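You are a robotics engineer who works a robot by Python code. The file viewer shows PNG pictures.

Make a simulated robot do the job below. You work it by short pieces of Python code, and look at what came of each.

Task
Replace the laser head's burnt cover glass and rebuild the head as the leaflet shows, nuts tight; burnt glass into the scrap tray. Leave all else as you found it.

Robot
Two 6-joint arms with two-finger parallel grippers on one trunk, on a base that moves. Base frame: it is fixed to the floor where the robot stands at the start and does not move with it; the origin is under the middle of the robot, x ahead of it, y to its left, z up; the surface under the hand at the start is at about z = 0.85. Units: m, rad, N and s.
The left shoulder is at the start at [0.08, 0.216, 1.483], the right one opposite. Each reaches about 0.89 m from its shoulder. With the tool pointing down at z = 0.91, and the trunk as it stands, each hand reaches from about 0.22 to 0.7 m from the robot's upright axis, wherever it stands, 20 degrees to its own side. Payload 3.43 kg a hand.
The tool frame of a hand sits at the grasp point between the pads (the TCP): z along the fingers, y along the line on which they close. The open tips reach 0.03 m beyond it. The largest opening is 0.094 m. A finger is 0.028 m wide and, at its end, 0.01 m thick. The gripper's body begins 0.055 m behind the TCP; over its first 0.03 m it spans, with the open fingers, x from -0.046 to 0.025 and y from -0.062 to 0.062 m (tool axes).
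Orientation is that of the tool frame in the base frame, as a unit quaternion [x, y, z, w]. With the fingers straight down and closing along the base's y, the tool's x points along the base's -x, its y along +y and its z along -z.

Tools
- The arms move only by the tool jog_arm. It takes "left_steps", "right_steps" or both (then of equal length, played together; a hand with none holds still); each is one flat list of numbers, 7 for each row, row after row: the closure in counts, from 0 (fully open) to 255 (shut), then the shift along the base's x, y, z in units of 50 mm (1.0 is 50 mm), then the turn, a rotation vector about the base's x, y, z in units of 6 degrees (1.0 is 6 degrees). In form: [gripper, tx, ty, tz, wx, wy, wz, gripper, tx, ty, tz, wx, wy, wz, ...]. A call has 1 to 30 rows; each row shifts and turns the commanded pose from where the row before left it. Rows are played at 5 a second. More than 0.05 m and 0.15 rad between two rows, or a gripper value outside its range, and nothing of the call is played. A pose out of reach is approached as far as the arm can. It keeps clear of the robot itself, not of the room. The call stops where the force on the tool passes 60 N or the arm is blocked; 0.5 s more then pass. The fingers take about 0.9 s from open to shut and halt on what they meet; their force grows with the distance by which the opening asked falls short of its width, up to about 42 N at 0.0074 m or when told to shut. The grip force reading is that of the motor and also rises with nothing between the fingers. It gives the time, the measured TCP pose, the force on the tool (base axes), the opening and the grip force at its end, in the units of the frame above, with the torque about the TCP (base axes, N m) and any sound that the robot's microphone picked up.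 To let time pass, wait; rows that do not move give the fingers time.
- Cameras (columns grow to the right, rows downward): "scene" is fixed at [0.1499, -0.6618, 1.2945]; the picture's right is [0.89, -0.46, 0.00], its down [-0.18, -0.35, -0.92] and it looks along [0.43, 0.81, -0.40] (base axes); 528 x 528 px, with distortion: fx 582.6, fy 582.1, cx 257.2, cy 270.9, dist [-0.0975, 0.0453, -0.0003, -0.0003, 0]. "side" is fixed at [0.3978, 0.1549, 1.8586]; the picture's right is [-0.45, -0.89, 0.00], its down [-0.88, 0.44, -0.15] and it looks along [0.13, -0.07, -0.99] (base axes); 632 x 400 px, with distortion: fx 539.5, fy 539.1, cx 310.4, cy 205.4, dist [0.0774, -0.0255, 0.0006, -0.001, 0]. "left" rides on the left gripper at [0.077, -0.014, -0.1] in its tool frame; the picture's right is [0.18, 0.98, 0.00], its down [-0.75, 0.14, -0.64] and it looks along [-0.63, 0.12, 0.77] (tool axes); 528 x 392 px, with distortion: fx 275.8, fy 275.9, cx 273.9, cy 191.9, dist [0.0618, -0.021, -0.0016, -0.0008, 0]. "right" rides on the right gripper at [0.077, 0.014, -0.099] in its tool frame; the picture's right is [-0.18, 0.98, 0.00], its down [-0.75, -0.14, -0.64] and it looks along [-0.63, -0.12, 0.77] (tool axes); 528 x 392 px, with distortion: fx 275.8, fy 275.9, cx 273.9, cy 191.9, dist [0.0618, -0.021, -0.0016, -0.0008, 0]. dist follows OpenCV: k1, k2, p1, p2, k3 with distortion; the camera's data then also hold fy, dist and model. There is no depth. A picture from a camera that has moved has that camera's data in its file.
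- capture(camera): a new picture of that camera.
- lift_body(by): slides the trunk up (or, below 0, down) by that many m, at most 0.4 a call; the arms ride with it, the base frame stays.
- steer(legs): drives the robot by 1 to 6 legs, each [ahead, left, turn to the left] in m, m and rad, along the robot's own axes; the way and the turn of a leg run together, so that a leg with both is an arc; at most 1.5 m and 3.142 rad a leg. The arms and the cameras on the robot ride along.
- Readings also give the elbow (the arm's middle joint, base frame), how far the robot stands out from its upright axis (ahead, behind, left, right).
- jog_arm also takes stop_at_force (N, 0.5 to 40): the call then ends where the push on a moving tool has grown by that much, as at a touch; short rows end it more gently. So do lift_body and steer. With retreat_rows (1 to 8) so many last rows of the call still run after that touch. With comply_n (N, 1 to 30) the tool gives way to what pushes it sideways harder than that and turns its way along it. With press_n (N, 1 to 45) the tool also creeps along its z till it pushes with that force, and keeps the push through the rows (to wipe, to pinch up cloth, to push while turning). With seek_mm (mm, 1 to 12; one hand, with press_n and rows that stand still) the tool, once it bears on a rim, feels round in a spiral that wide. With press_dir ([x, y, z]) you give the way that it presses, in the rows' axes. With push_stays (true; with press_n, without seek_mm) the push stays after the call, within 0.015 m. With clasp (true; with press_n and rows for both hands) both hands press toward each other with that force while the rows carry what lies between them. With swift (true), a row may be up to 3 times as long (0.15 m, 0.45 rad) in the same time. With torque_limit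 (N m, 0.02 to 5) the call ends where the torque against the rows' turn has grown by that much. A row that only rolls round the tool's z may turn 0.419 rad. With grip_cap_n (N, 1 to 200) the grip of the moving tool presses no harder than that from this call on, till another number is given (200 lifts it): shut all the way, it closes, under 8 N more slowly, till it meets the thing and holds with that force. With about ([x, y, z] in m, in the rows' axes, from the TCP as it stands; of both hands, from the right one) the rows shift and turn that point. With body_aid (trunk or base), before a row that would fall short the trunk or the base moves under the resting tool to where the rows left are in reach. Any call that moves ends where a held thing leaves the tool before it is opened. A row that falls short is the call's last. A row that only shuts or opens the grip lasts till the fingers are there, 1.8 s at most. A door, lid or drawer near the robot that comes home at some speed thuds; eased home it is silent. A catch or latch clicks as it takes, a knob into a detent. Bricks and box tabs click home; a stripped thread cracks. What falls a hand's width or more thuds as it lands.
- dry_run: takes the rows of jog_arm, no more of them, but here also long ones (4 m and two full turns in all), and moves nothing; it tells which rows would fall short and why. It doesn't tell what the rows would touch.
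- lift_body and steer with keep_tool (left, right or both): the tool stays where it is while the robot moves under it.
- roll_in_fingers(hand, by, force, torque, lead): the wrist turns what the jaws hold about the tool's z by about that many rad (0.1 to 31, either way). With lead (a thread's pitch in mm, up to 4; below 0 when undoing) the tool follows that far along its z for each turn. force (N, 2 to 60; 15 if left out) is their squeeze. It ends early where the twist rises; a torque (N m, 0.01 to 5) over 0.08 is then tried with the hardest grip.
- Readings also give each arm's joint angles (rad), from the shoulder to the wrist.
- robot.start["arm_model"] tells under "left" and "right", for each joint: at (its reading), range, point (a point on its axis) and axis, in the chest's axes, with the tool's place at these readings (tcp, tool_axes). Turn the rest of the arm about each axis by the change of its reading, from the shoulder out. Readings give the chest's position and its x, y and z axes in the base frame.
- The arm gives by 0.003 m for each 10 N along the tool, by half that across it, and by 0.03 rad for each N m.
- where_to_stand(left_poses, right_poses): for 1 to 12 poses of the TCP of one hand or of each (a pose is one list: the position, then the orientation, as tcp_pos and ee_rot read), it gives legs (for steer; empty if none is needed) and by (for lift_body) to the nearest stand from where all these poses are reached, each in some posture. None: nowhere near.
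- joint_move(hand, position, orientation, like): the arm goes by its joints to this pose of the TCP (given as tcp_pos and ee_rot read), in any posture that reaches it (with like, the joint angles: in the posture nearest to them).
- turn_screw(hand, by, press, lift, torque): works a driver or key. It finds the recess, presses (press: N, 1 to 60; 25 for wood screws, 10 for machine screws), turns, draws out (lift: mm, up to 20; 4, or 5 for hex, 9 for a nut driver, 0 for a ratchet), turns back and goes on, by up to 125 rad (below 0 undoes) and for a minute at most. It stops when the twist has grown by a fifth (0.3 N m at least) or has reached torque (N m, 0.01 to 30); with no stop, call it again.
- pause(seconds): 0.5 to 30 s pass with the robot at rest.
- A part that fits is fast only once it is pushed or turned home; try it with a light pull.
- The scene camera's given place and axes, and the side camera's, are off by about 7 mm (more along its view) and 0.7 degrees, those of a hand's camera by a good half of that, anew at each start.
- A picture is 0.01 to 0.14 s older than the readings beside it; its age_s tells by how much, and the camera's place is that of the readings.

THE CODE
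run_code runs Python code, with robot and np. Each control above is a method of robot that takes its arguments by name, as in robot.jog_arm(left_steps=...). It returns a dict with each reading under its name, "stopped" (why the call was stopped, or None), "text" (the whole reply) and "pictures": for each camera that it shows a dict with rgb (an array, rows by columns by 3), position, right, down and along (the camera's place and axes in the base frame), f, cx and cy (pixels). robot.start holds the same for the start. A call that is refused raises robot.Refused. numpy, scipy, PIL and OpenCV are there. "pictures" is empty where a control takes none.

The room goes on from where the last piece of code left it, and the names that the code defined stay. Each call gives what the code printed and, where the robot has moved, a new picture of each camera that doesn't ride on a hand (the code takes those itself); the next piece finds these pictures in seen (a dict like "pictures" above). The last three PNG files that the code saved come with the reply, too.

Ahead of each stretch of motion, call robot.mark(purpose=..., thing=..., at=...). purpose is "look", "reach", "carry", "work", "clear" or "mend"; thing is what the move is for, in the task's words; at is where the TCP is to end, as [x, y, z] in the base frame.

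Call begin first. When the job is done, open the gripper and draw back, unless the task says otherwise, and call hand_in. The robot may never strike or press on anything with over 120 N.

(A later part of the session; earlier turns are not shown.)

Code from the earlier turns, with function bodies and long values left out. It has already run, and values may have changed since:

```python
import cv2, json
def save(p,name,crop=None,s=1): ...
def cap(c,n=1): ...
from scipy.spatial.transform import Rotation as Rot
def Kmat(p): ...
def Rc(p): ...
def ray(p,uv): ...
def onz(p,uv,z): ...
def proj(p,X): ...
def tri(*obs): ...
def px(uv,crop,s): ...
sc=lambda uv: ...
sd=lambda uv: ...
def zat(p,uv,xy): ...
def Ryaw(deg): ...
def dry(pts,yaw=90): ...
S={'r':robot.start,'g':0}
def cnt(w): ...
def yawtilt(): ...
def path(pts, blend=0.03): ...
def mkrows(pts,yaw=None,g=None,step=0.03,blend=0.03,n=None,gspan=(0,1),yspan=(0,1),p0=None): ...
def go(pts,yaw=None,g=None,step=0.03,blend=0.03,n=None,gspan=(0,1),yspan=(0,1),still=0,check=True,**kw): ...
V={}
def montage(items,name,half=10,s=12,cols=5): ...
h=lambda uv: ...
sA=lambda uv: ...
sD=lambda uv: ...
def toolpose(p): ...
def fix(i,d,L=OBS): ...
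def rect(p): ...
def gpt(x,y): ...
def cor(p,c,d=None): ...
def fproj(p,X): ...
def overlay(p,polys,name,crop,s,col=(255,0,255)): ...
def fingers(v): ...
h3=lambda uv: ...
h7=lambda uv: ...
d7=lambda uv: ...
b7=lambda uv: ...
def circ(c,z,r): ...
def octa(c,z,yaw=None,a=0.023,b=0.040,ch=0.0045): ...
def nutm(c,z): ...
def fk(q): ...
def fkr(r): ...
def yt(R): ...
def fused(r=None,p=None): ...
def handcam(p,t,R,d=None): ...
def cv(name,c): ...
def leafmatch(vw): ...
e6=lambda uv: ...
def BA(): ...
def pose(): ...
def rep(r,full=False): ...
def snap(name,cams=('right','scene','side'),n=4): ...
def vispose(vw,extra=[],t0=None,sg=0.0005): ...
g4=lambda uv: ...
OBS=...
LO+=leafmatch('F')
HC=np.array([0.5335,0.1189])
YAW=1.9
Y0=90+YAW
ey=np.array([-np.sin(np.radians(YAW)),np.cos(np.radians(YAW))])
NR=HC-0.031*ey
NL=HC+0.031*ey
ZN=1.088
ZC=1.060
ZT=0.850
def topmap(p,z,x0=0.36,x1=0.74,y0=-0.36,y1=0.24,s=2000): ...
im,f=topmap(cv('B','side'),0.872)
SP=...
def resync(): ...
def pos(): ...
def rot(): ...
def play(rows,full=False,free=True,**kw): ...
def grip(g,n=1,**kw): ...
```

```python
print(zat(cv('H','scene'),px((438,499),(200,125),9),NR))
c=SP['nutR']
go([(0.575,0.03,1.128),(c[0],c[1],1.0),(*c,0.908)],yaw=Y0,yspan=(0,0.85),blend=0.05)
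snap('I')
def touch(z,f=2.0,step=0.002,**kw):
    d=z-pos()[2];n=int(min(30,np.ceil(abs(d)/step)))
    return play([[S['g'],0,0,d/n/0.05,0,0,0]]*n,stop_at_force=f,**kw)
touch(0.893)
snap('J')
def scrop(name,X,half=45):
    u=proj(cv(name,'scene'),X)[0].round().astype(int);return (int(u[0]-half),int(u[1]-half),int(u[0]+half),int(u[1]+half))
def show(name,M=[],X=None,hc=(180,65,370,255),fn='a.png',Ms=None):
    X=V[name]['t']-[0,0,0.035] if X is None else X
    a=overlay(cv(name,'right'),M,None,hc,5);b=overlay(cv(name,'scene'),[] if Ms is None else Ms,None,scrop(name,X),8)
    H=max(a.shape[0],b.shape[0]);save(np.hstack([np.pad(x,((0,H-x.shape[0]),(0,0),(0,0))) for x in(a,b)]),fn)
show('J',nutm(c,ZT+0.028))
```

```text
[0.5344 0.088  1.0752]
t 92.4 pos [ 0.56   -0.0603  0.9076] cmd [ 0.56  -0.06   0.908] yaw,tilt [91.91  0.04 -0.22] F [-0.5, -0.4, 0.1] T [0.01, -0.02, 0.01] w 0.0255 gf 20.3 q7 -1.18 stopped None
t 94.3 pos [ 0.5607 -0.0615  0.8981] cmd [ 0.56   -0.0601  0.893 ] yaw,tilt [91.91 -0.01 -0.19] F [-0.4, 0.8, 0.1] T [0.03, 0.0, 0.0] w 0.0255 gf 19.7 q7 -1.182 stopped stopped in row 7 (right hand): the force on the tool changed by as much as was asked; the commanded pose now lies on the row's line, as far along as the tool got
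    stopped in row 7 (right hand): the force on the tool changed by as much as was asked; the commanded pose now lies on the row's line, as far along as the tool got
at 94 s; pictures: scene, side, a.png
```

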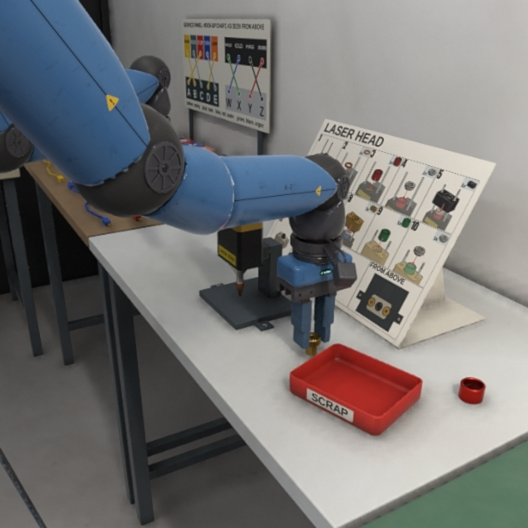

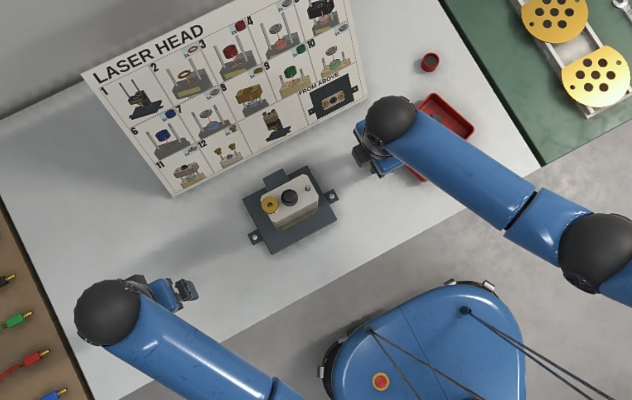

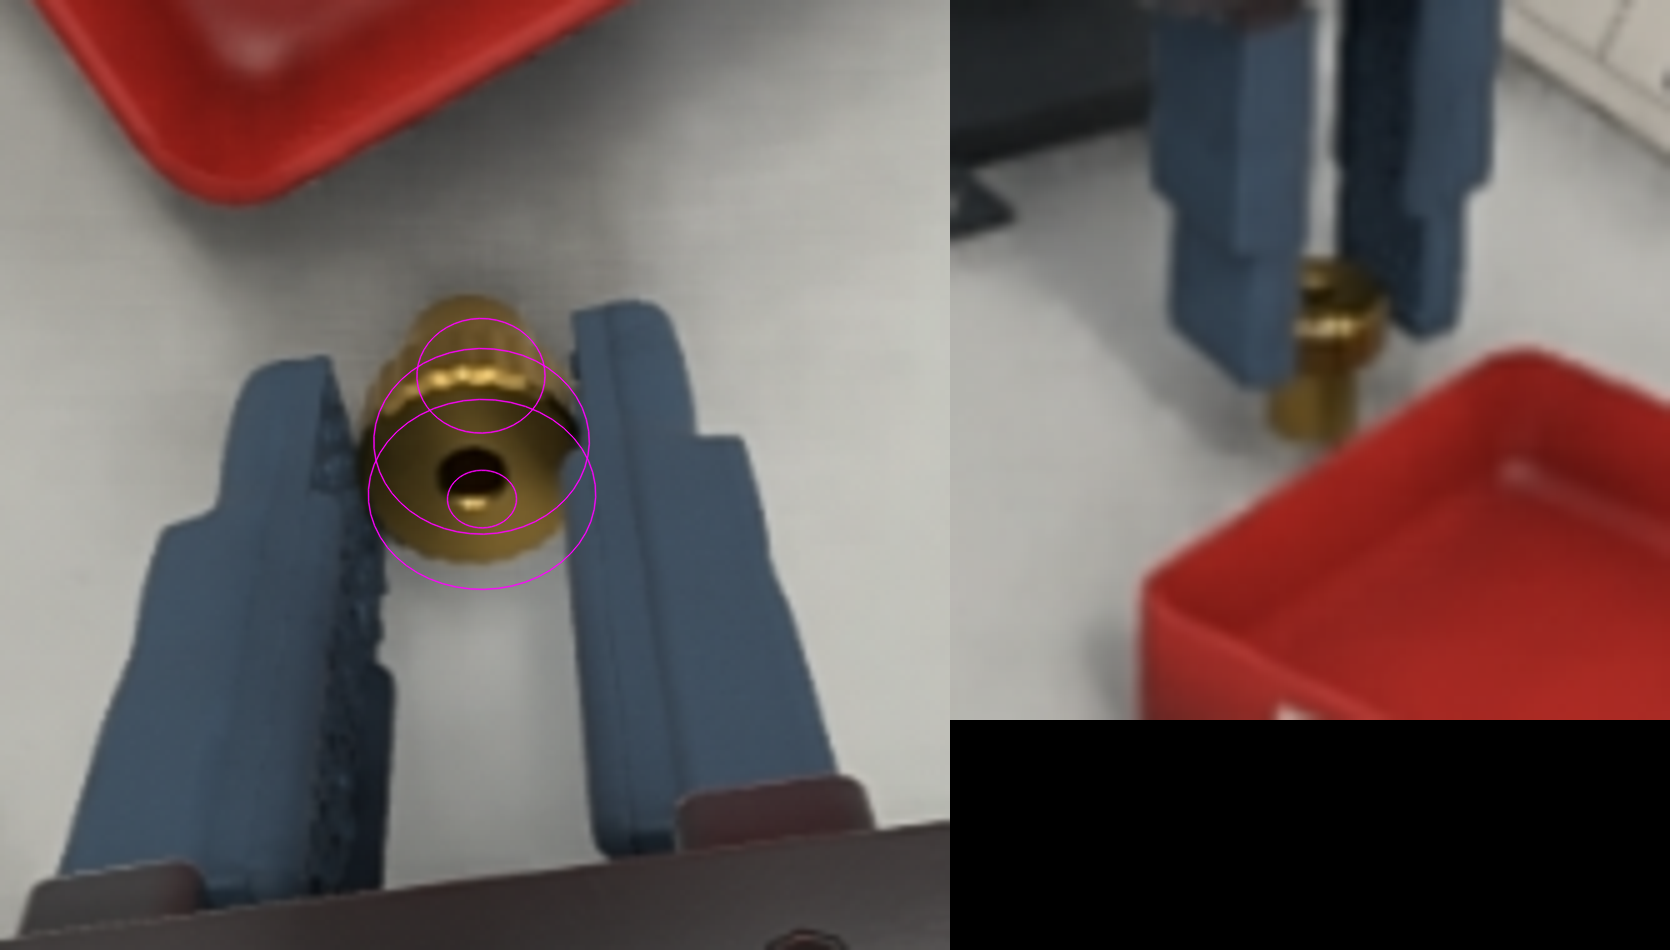

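```python
S['cmd'][:2]=(0.5602,-0.0605);S['k']=3
def touch(z,f=2.0,step=0.002,**kw):
    p0=pos();R0=rot();k=S['k'];d=z-p0[2];n=int(min(30,np.ceil(abs(d)/step)))
    r=play([[S['g'],0,0,d/n/0.05,0,0,0]]*n,stop_at_force=f,free=False,**kw)
    if r['stopped']: S['cmd'][:2]=p0[:2];S['Rcmd']=R0;S['k']=2
    return r
robot.mark(purpose='clear',thing='right nut',at=[*c,0.95])
grip(cnt(0.038))
snap('K',cams=('right',))
robot.mark(purpose='reach',thing='left nut of the laser head',at=[*NL,1.1085])
go([(c[0],c[1],1.0),(0.565,0.03,1.122),(*NL,1.132),(*NL,1.1085)],yaw=Y0,blend=[0.05,0.05,0.012])
snap('L');vispose('L',t0=(S['cmd']+S['t'])/2)
show('L',nutm(NL,ZN)+[octa(HC,ZC,a=0.022),circ(NR,1.075,0.0025)],hc=(180,0,370,220))
```

```text
t 95.2 pos [ 0.5594 -0.0618  0.8993] cmd [ 0.5602 -0.0605  0.8981] yaw,tilt [91.93  0.07 -0.17] F [-0.1, -1.1, -0.6] T [0.0, 0.01, -0.01] w 0.0384 gf 0.0 q7 -1.183 stopped None
    right_mean force: [0.1, 0.25, -0.02]
t 99.1 pos [0.5314 0.1503 1.1103] cmd [0.5325 0.1499 1.1085] yaw,tilt [91.89  0.07 -0.15] F [-0.4, 0.6, 0.1] T [0.03, -0.01, 0.03] w 0.0384 gf 0.1 q7 -0.848 stopped None
vis L 13 [0.5314 0.1494 1.1094] [91.87  0.   -0.18] sig [0.0003 0.0003 0.0003] rms 0.41
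at 99 s; pictures: scene, side, a.png
```

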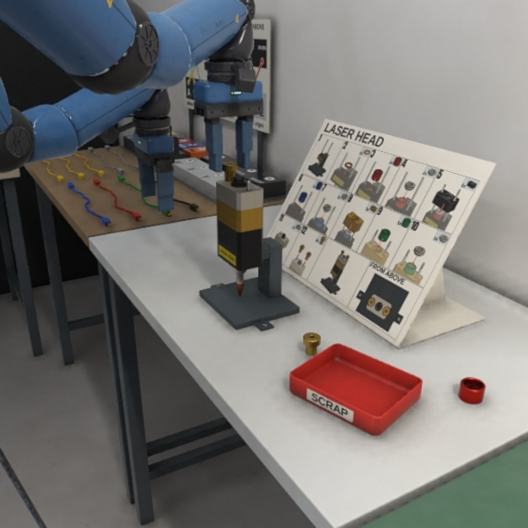

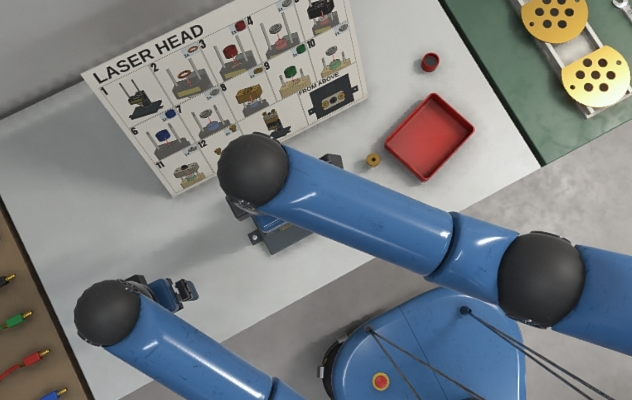

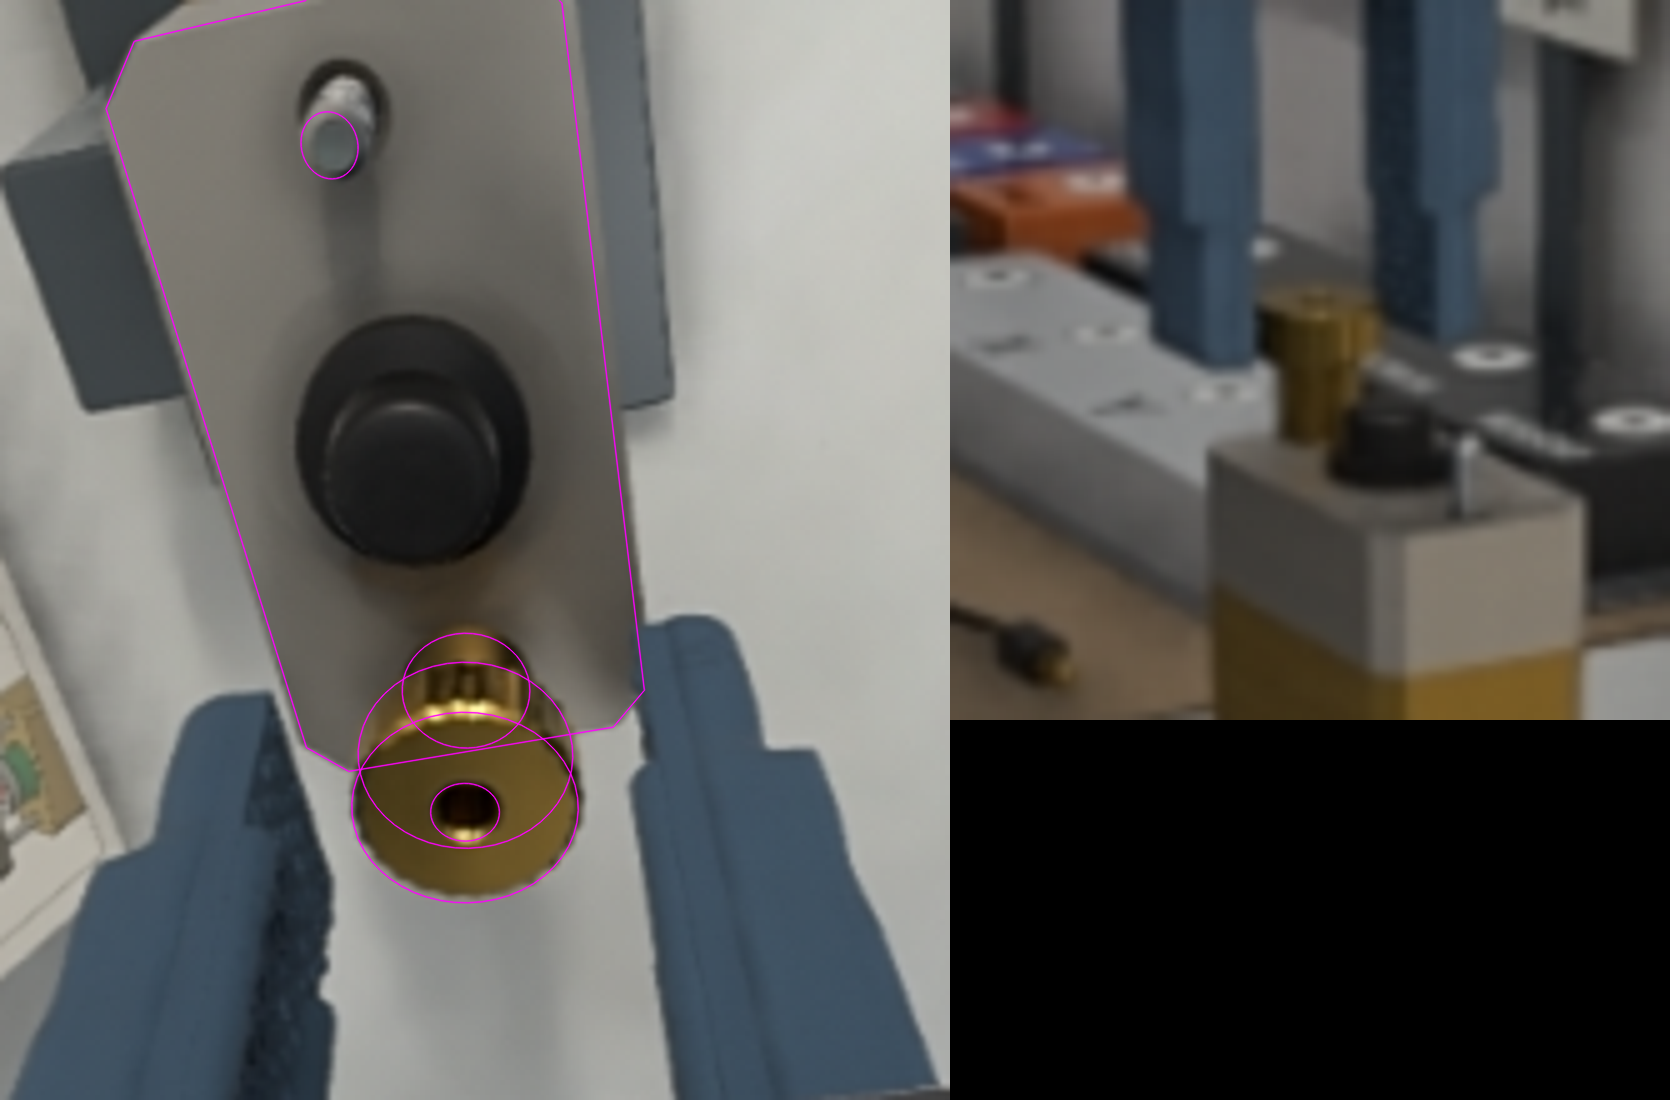

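```python
robot.mark(purpose='work',thing='left nut of the laser head (undo)',at=[*NL,1.118])
rep(robot.roll_in_fingers(hand='right',by=-31,force=20,torque=1.5,lead=-1.0))
snap('M');resync()
show('M',nutm(NL,ZN)+[octa(HC,ZC,a=0.022),circ(NR,1.075,0.0025)])
```

```text
t 166.2 pos [0.533  0.1502 1.1164] cmd [0.5322 0.15   1.109 ] yaw,tilt [-168.61   -0.25   -0.15] F [0.5, -0.5, -1.0] T [-0.02, -0.01, 0.01] w 0.0392 gf 0.1 q7 -2.585 stopped None
    right_mean force: [-1.11, -0.43, -2.17]
    fingers rolled: -23.736
    strokes: 9
at 166 s; pictures: scene, side, a.png
```

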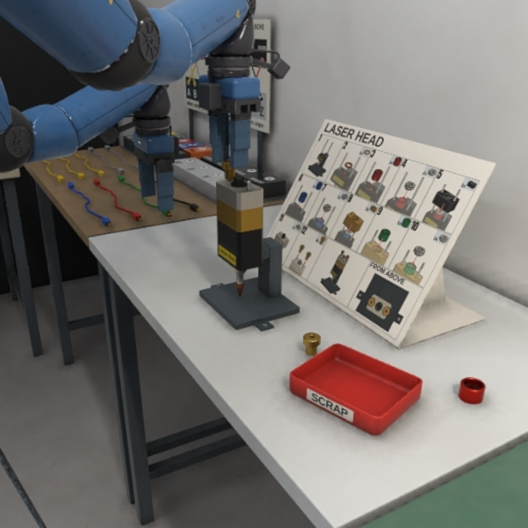

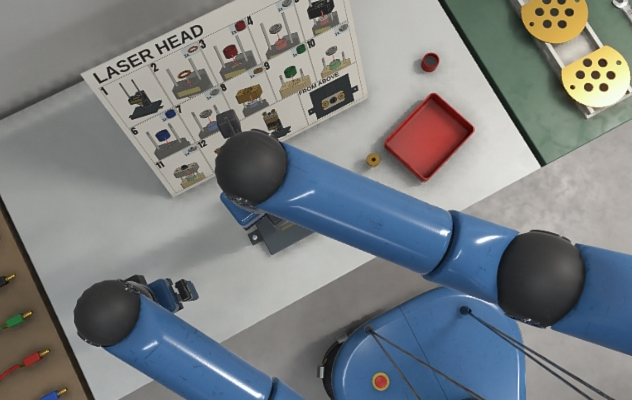

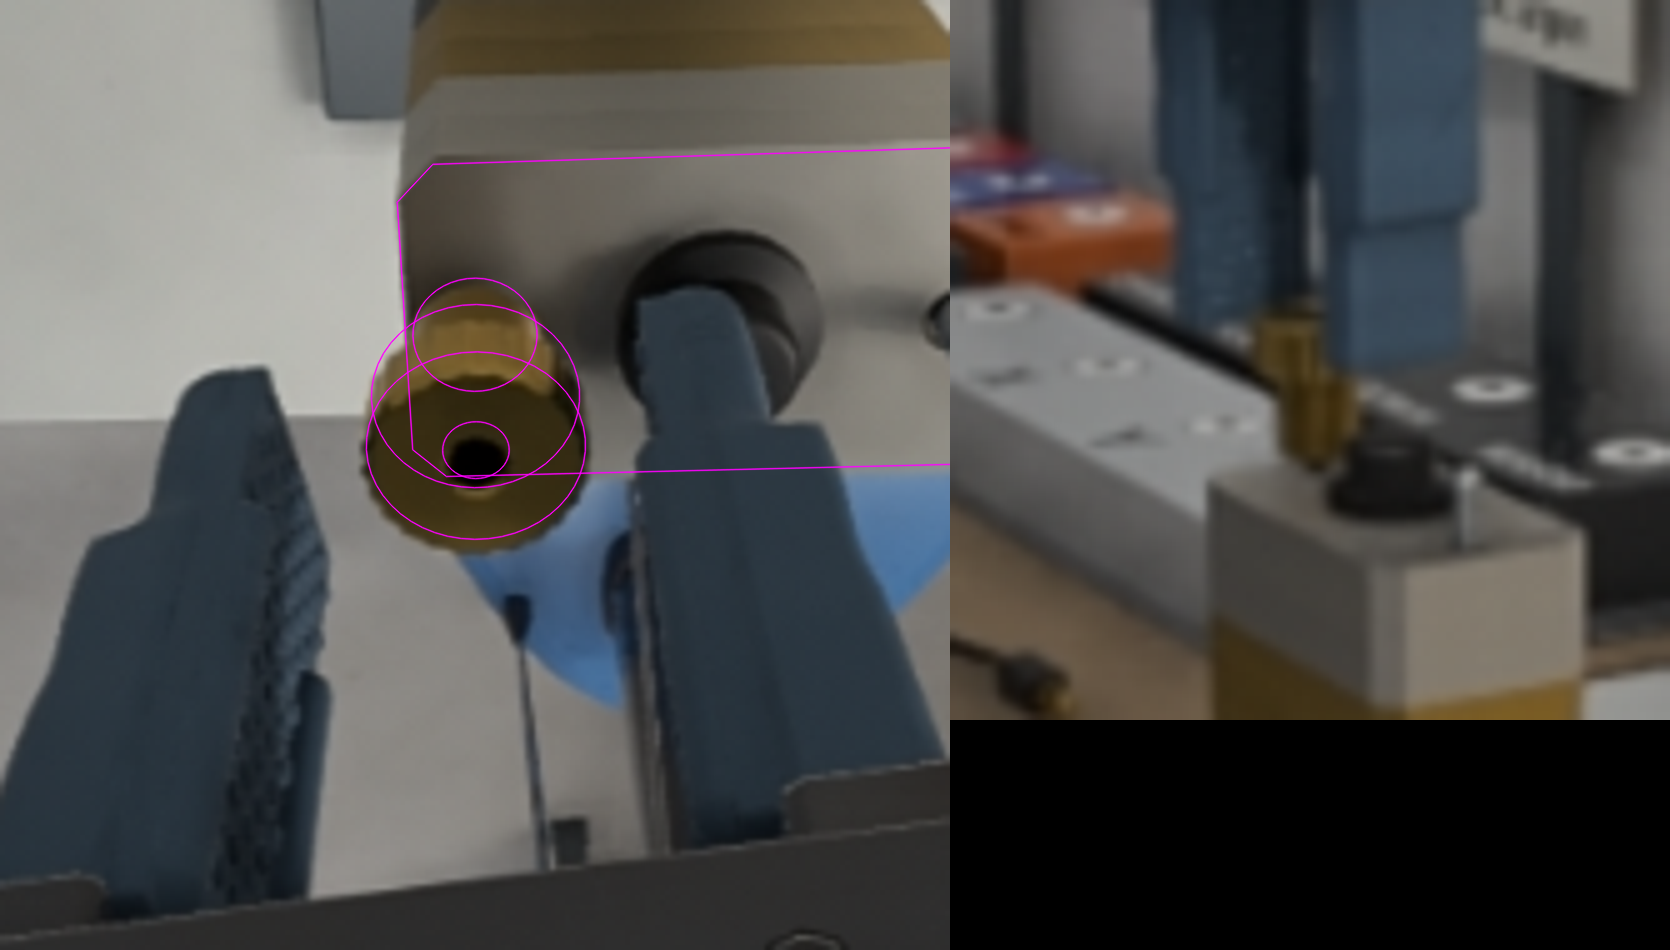

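```python
print(zat(cv('M','right'),px((477,461),(180,65),5),NL))
S['g']=cnt(0.039)
go([(*NL,1.112)],yaw=Y0,n=15)
rep(robot.roll_in_fingers(hand='right',by=-12,force=20,torque=1.0,lead=-1.0))
snap('N');resync()
show('N',nutm(NL,ZN)+[octa(HC,ZC,a=0.022),circ(NR,1.075,0.0025)])
```

```text
[0.5325 0.1498 1.0902]
t 169.5 pos [0.5317 0.15   1.1105] cmd [0.5325 0.1499 1.112 ] yaw,tilt [91.89 -0.16 -0.2 ] F [-0.6, 0.0, 0.2] T [0.0, -0.01, 0.0] w 0.0392 gf 0.0 q7 -0.848 stopped None
t 183.2 pos [0.5329 0.1504 1.1176] cmd [0.5321 0.15   1.1113] yaw,tilt [-167.77    0.22   -0.12] F [-0.7, -0.3, -1.6] T [-0.02, 0.01, -0.01] w 0.0248 gf 20.4 q7 -2.599 stopped it has come off its thread and is still held
    fingers rolled: -4.887
    strokes: 3
    stopped: it has come off its thread and is still held
at 183 s; pictures: scene, side, a.png
```

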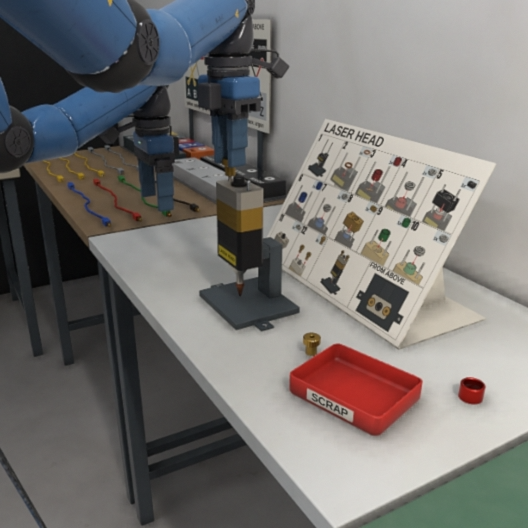

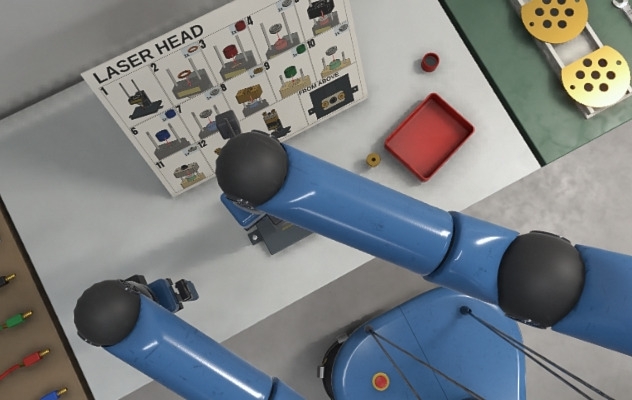

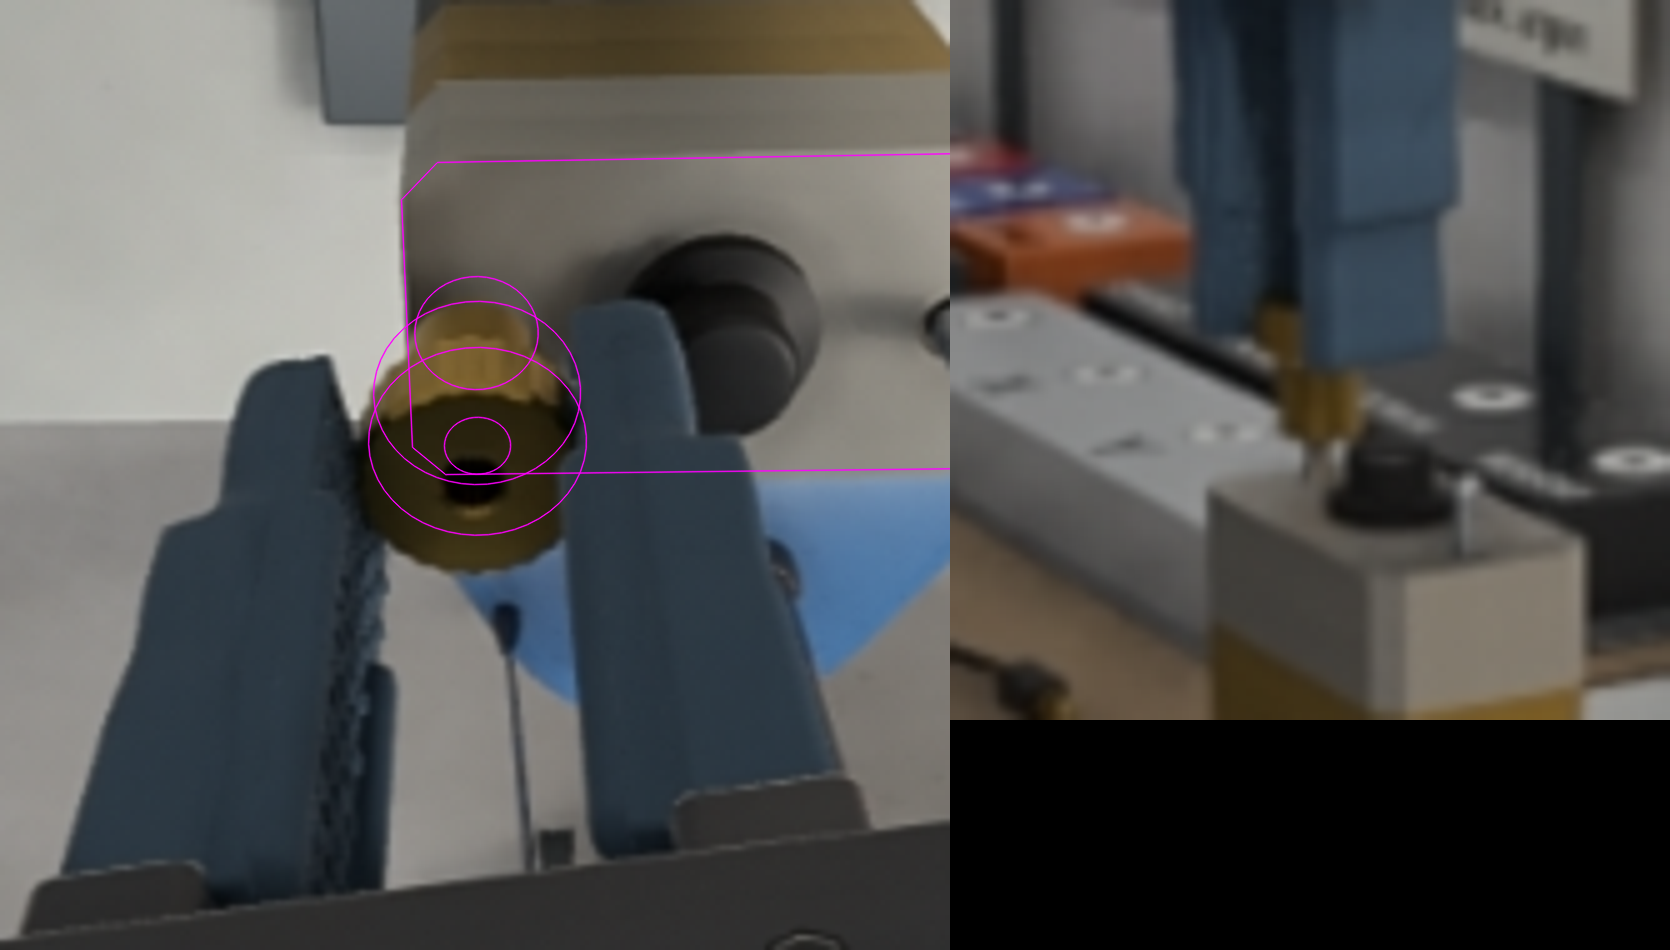

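```python
S['g']=255;c=SP['nutL'];p=pos()
robot.mark(purpose='carry',thing='left nut, to the table',at=[*c,0.898])
go([(p[0],p[1],1.142),(0.575,0.03,1.128),(*c,1.01),(*c,0.905)],yaw=Y0,yspan=(0.05,0.75),blend=[0.012,0.05,0.05],n=24,grip_cap_n=20)
touch(0.892)
snap('O')
show('O',nutm(c,ZT+0.028))
```

```text
t 188.6 pos [ 0.5415 -0.0127  0.9057] cmd [ 0.543 -0.012  0.905] yaw,tilt [92.14  0.05 -0.16] F [0.4, -0.5, -0.8] T [0.01, 0.03, 0.0] w 0.0248 gf 20.3 q7 -1.089 stopped None
t 190.3 pos [ 0.5429 -0.012   0.8974] cmd [ 0.5422 -0.0123  0.892 ] yaw,tilt [92.15 -0.02 -0.21] F [-0.1, -1.4, 0.1] T [0.0, 0.0, 0.04] w 0.0248 gf 20.3 q7 -1.087 stopped stopped in row 6 (right hand): the force on the tool changed by as much as was asked; the commanded pose now lies on the row's line, as far along as the tool got
    stopped in row 6 (right hand): the force on the tool changed by as much as was asked; the commanded pose now lies on the row's line, as far along as the tool got
at 190 s; pictures: scene, side, a.png
```

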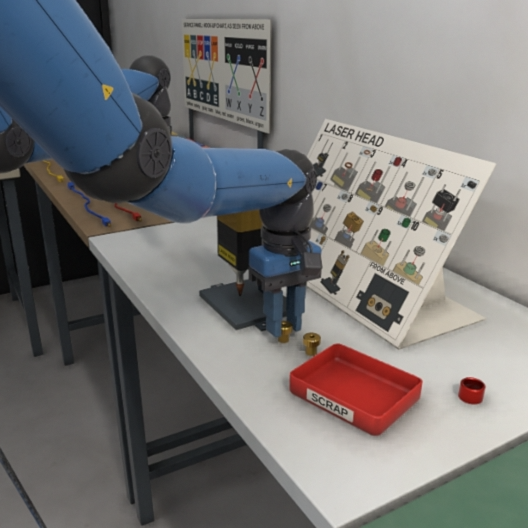

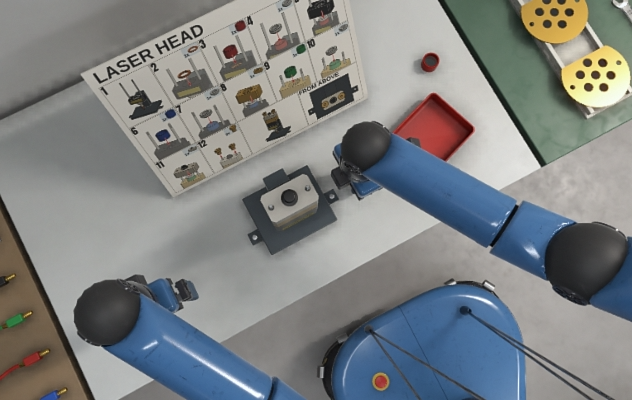

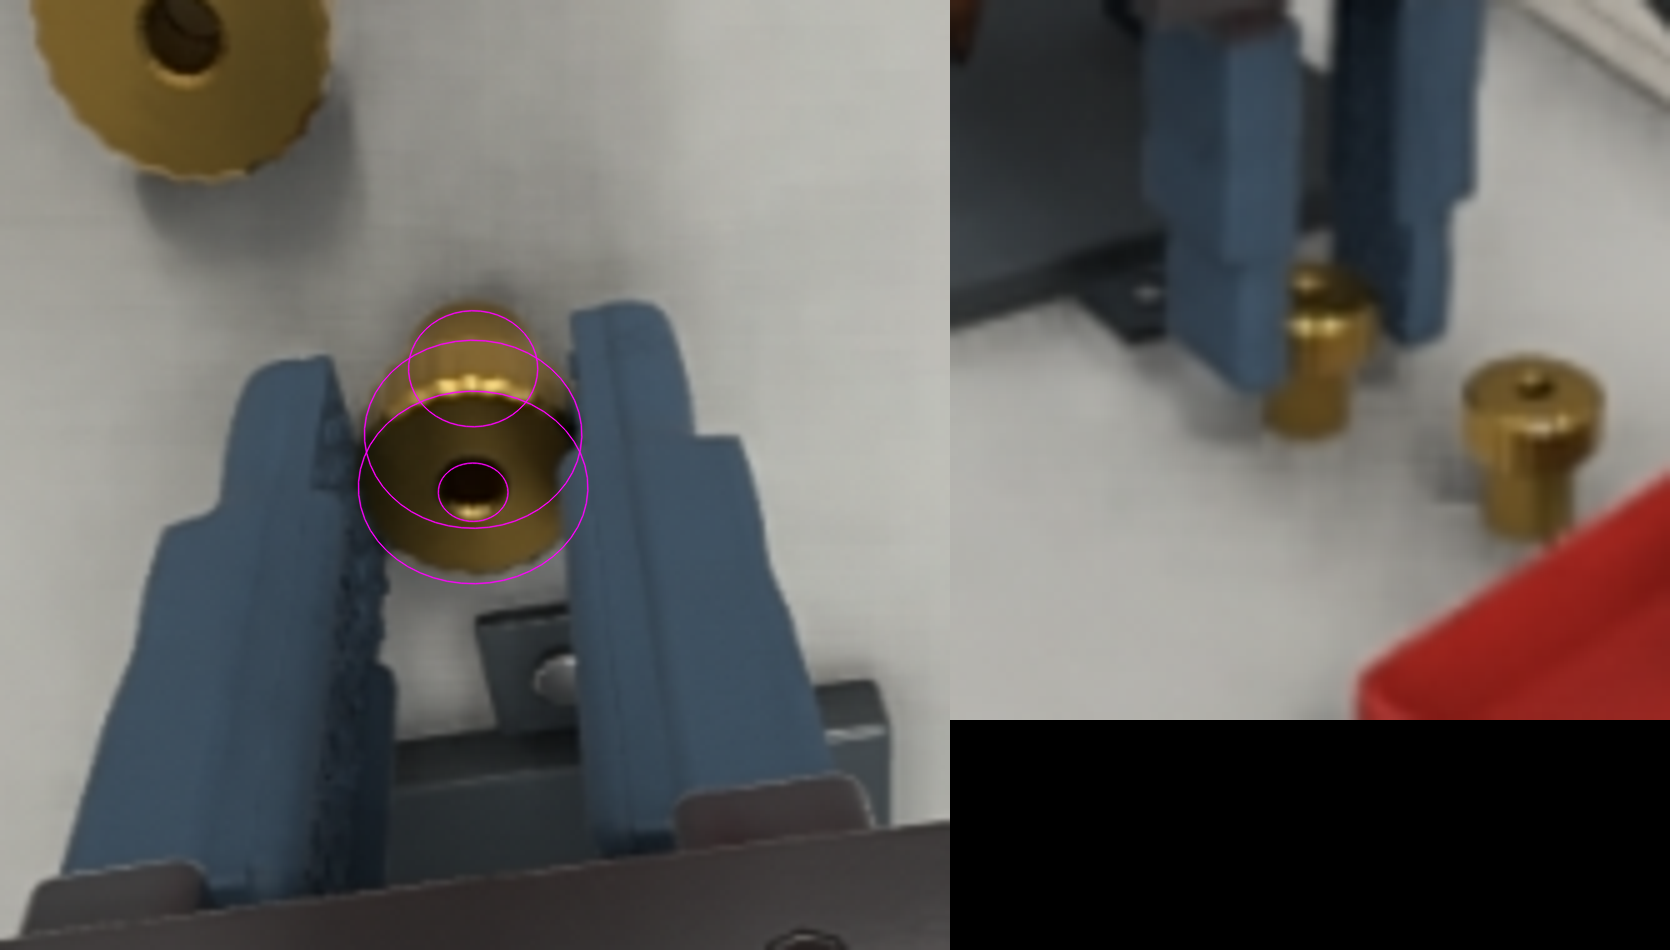

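```python
robot.mark(purpose='clear',thing='left nut',at=[*c,0.95])
grip(cnt(0.038))
snap('P',cams=('right',))
robot.mark(purpose='reach',thing='top cap of the laser head',at=[*HC,1.069])
go([(*c,1.02),(0.540,0.06,1.108),(*HC,1.108),(*HC,1.069)],yaw=Y0,g=cnt(0.058),gspan=(0.15,0.6),blend=[0.05,0.04,0.02])
snap('Q');vispose('Q',t0=(S['cmd']+S['t'])/2)
rods=[circ(NR,1.075,0.0025),circ(NL,1.075,0.0025)]
show('Q',[octa(HC,ZC,a=0.022)]+rods,hc=(170,65,380,255))
```

```text
t 191.0 pos [ 0.5431 -0.0119  0.897 ] cmd [ 0.5422 -0.0123  0.8974] yaw,tilt [92.15  0.   -0.19] F [-0.6, -0.2, 0.9] T [0.01, 0.01, 0.0] w 0.0381 gf 0.1 q7 -1.087 stopped None
    right_mean force: [0.05, -0.06, -0.19]
t 194.3 pos [0.5338 0.1195 1.0697] cmd [0.5335 0.1189 1.069 ] yaw,tilt [92.17  0.08 -0.27] F [0.2, 0.1, -0.2] T [0.0, -0.02, 0.02] w 0.059 gf 0.0 q7 -0.89 stopped None
vis Q 13 [0.5337 0.1193 1.0699] [92.15  0.08 -0.23] sig [0.0002 0.0003 0.0003] rms 0.33
at 194 s; pictures: scene, side, a.png
```

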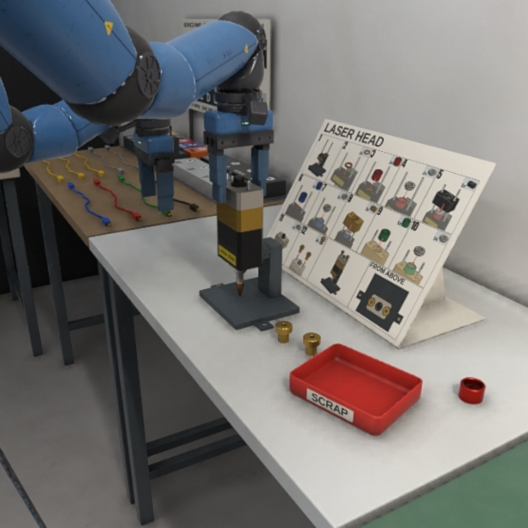

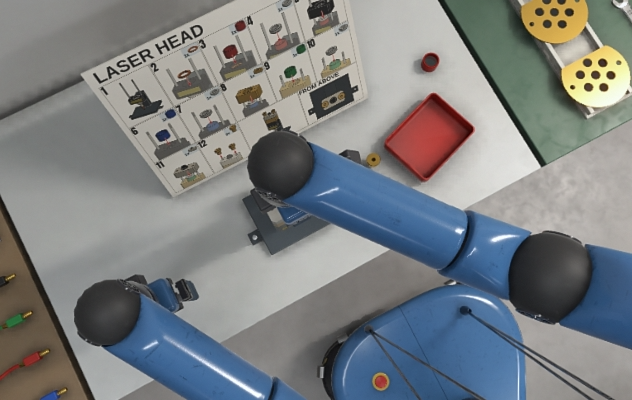

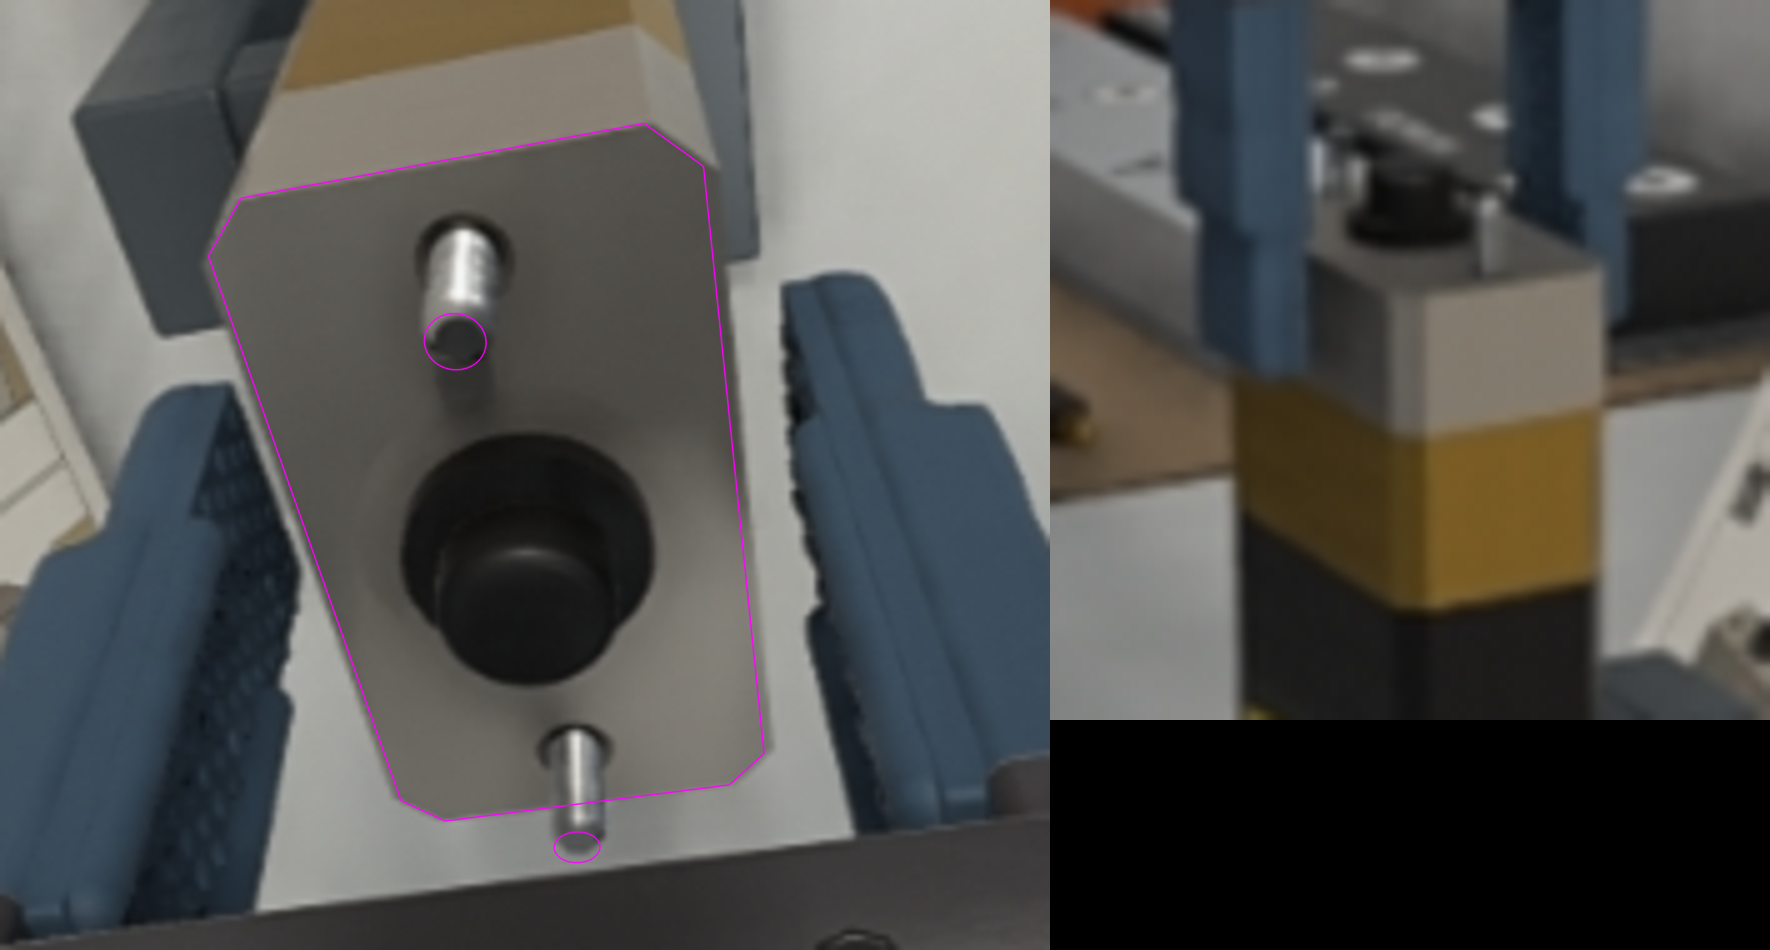

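```python
grip(255,grip_cap_n=25)
snap('capG')
robot.mark(purpose='carry',thing='top cap, to the table',at=[*SP['cap'],0.887])
p=pos()
go([(p[0],p[1],1.123)],n=10,stop_at_force=12)
snap('capUp');vispose('capUp',t0=(S['cmd']+S['t'])/2)
show('capUp',[octa(HC,ZC+0.0535)]+rods,hc=(170,65,380,255),X=np.r_[HC,1.06])
```

```text
t 195.6 pos [0.5333 0.1199 1.07  ] cmd [0.5336 0.1191 1.0692] yaw,tilt [92.18  0.06 -0.25] F [-1.0, -0.7, 1.0] T [0.07, -0.01, 0.0] w 0.046 gf 25.6 q7 -0.89 stopped None
    right_mean force: [-0.07, 0.49, 0.63]
t 198.6 pos [0.5341 0.1195 1.1235] cmd [0.5336 0.1191 1.123 ] yaw,tilt [92.17  0.09 -0.17] F [0.2, -0.3, -1.8] T [-0.03, 0.0, -0.01] w 0.046 gf 25.3 q7 -0.892 stopped None
vis capUp 17 [0.5339 0.1193 1.1234] [92.17  0.09 -0.17] sig [0.0003 0.0003 0.0003] rms 0.14
at 199 s; pictures: scene, side, a.png
```

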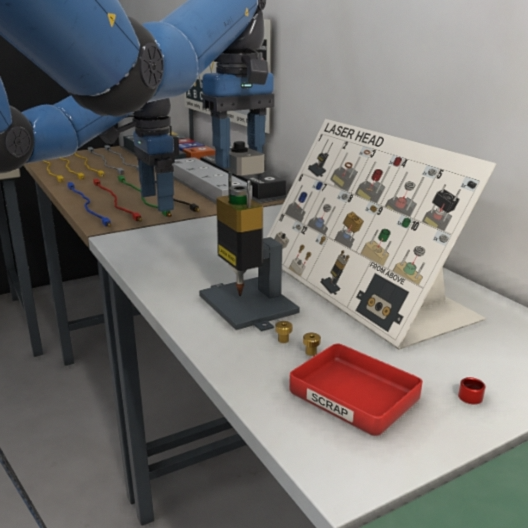

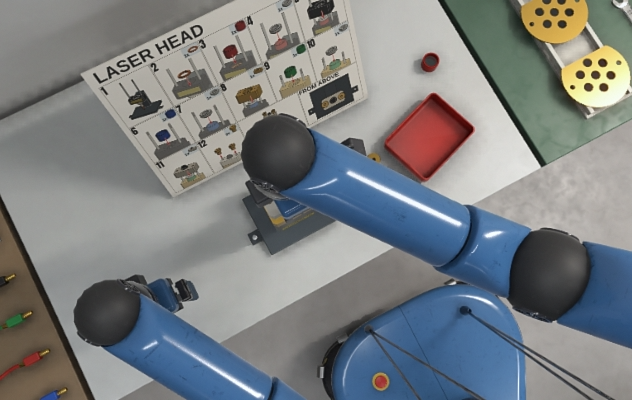

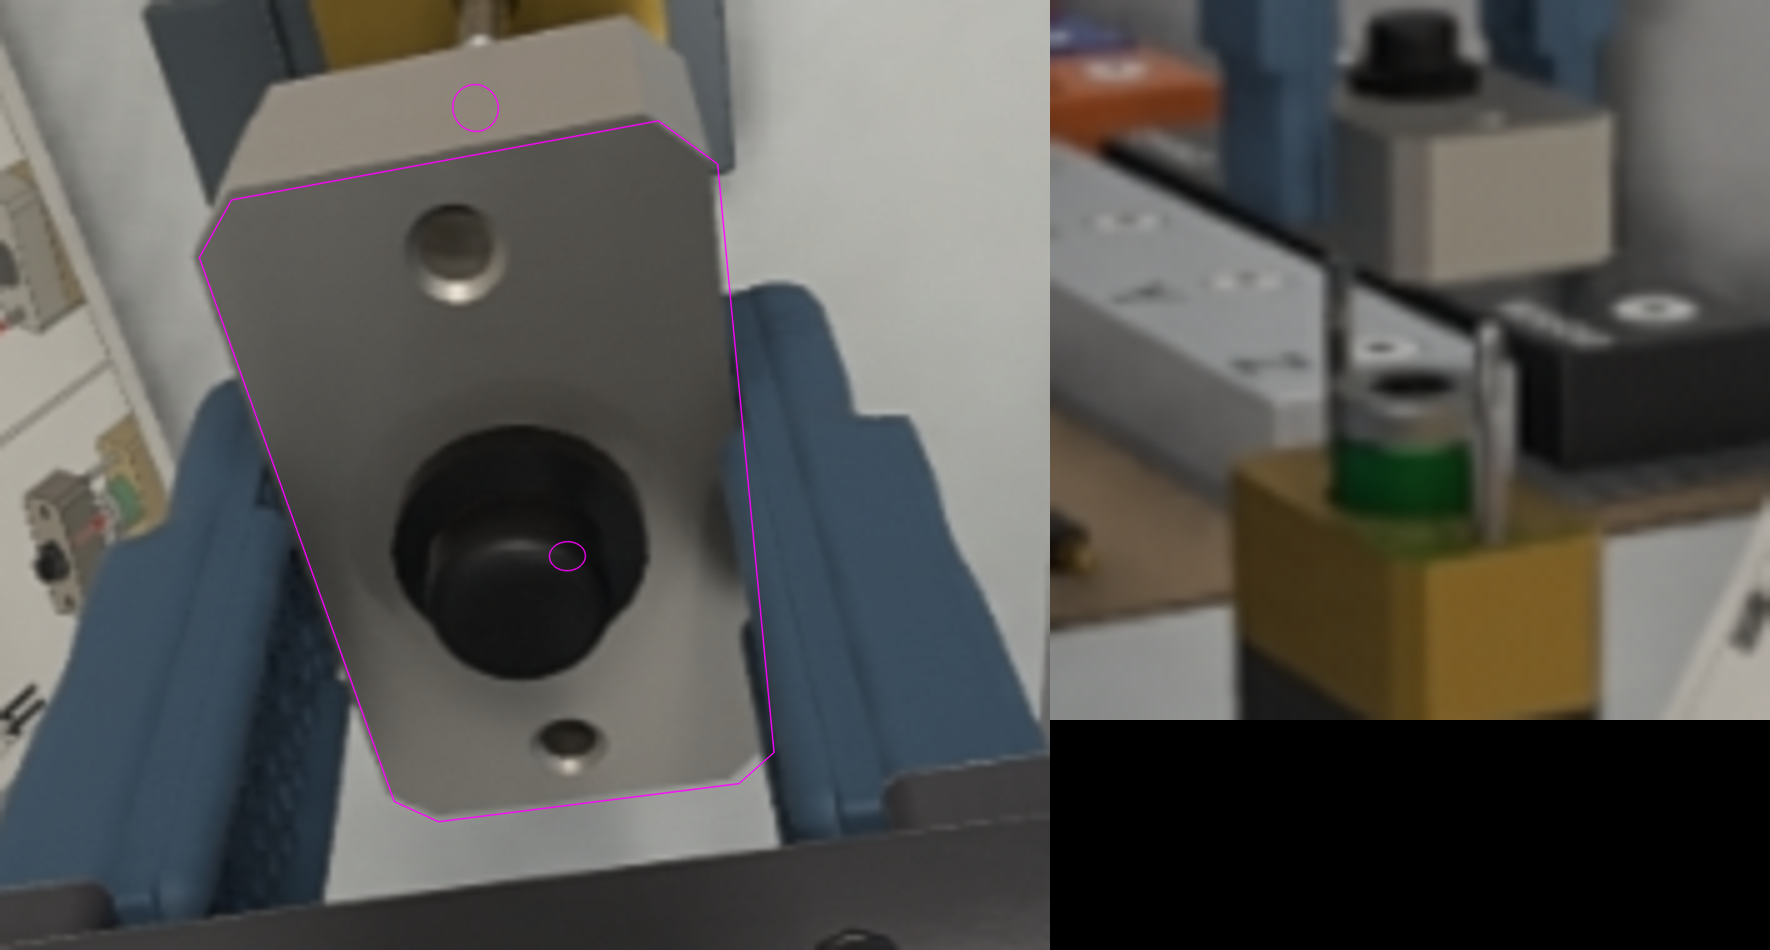

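```python
c=SP['cap']
go([(0.575,0.0,1.12),(*c,0.97),(*c,0.894)],blend=[0.04,0.045])
touch(0.882,f=2.5)
snap('capT')
show('capT',[octa(np.array(c),ZT+0.027)],hc=(170,65,380,255))
```

```text
t 203.0 pos [ 0.4461 -0.1959  0.8945] cmd [ 0.447 -0.195  0.894] yaw,tilt [92.2   0.08 -0.24] F [0.5, -0.4, -2.5] T [0.02, 0.01, 0.03] w 0.046 gf 25.3 q7 -1.391 stopped None
t 204.9 pos [ 0.4467 -0.1951  0.8859] cmd [ 0.4468 -0.1952  0.882 ] yaw,tilt [92.14  0.02 -0.28] F [0.8, -0.5, -2.1] T [-0.01, -0.06, 0.05] w 0.046 gf 25.2 q7 -1.389 stopped stopped in row 7 (right hand): the force on the tool changed by as much as was asked; the commanded pose now lies on the row's line, as far along as the tool got
    stopped in row 7 (right hand): the force on the tool changed by as much as was asked; the commanded pose now lies on the row's line, as far along as the tool got
at 205 s; pictures: scene, side, a.png
```

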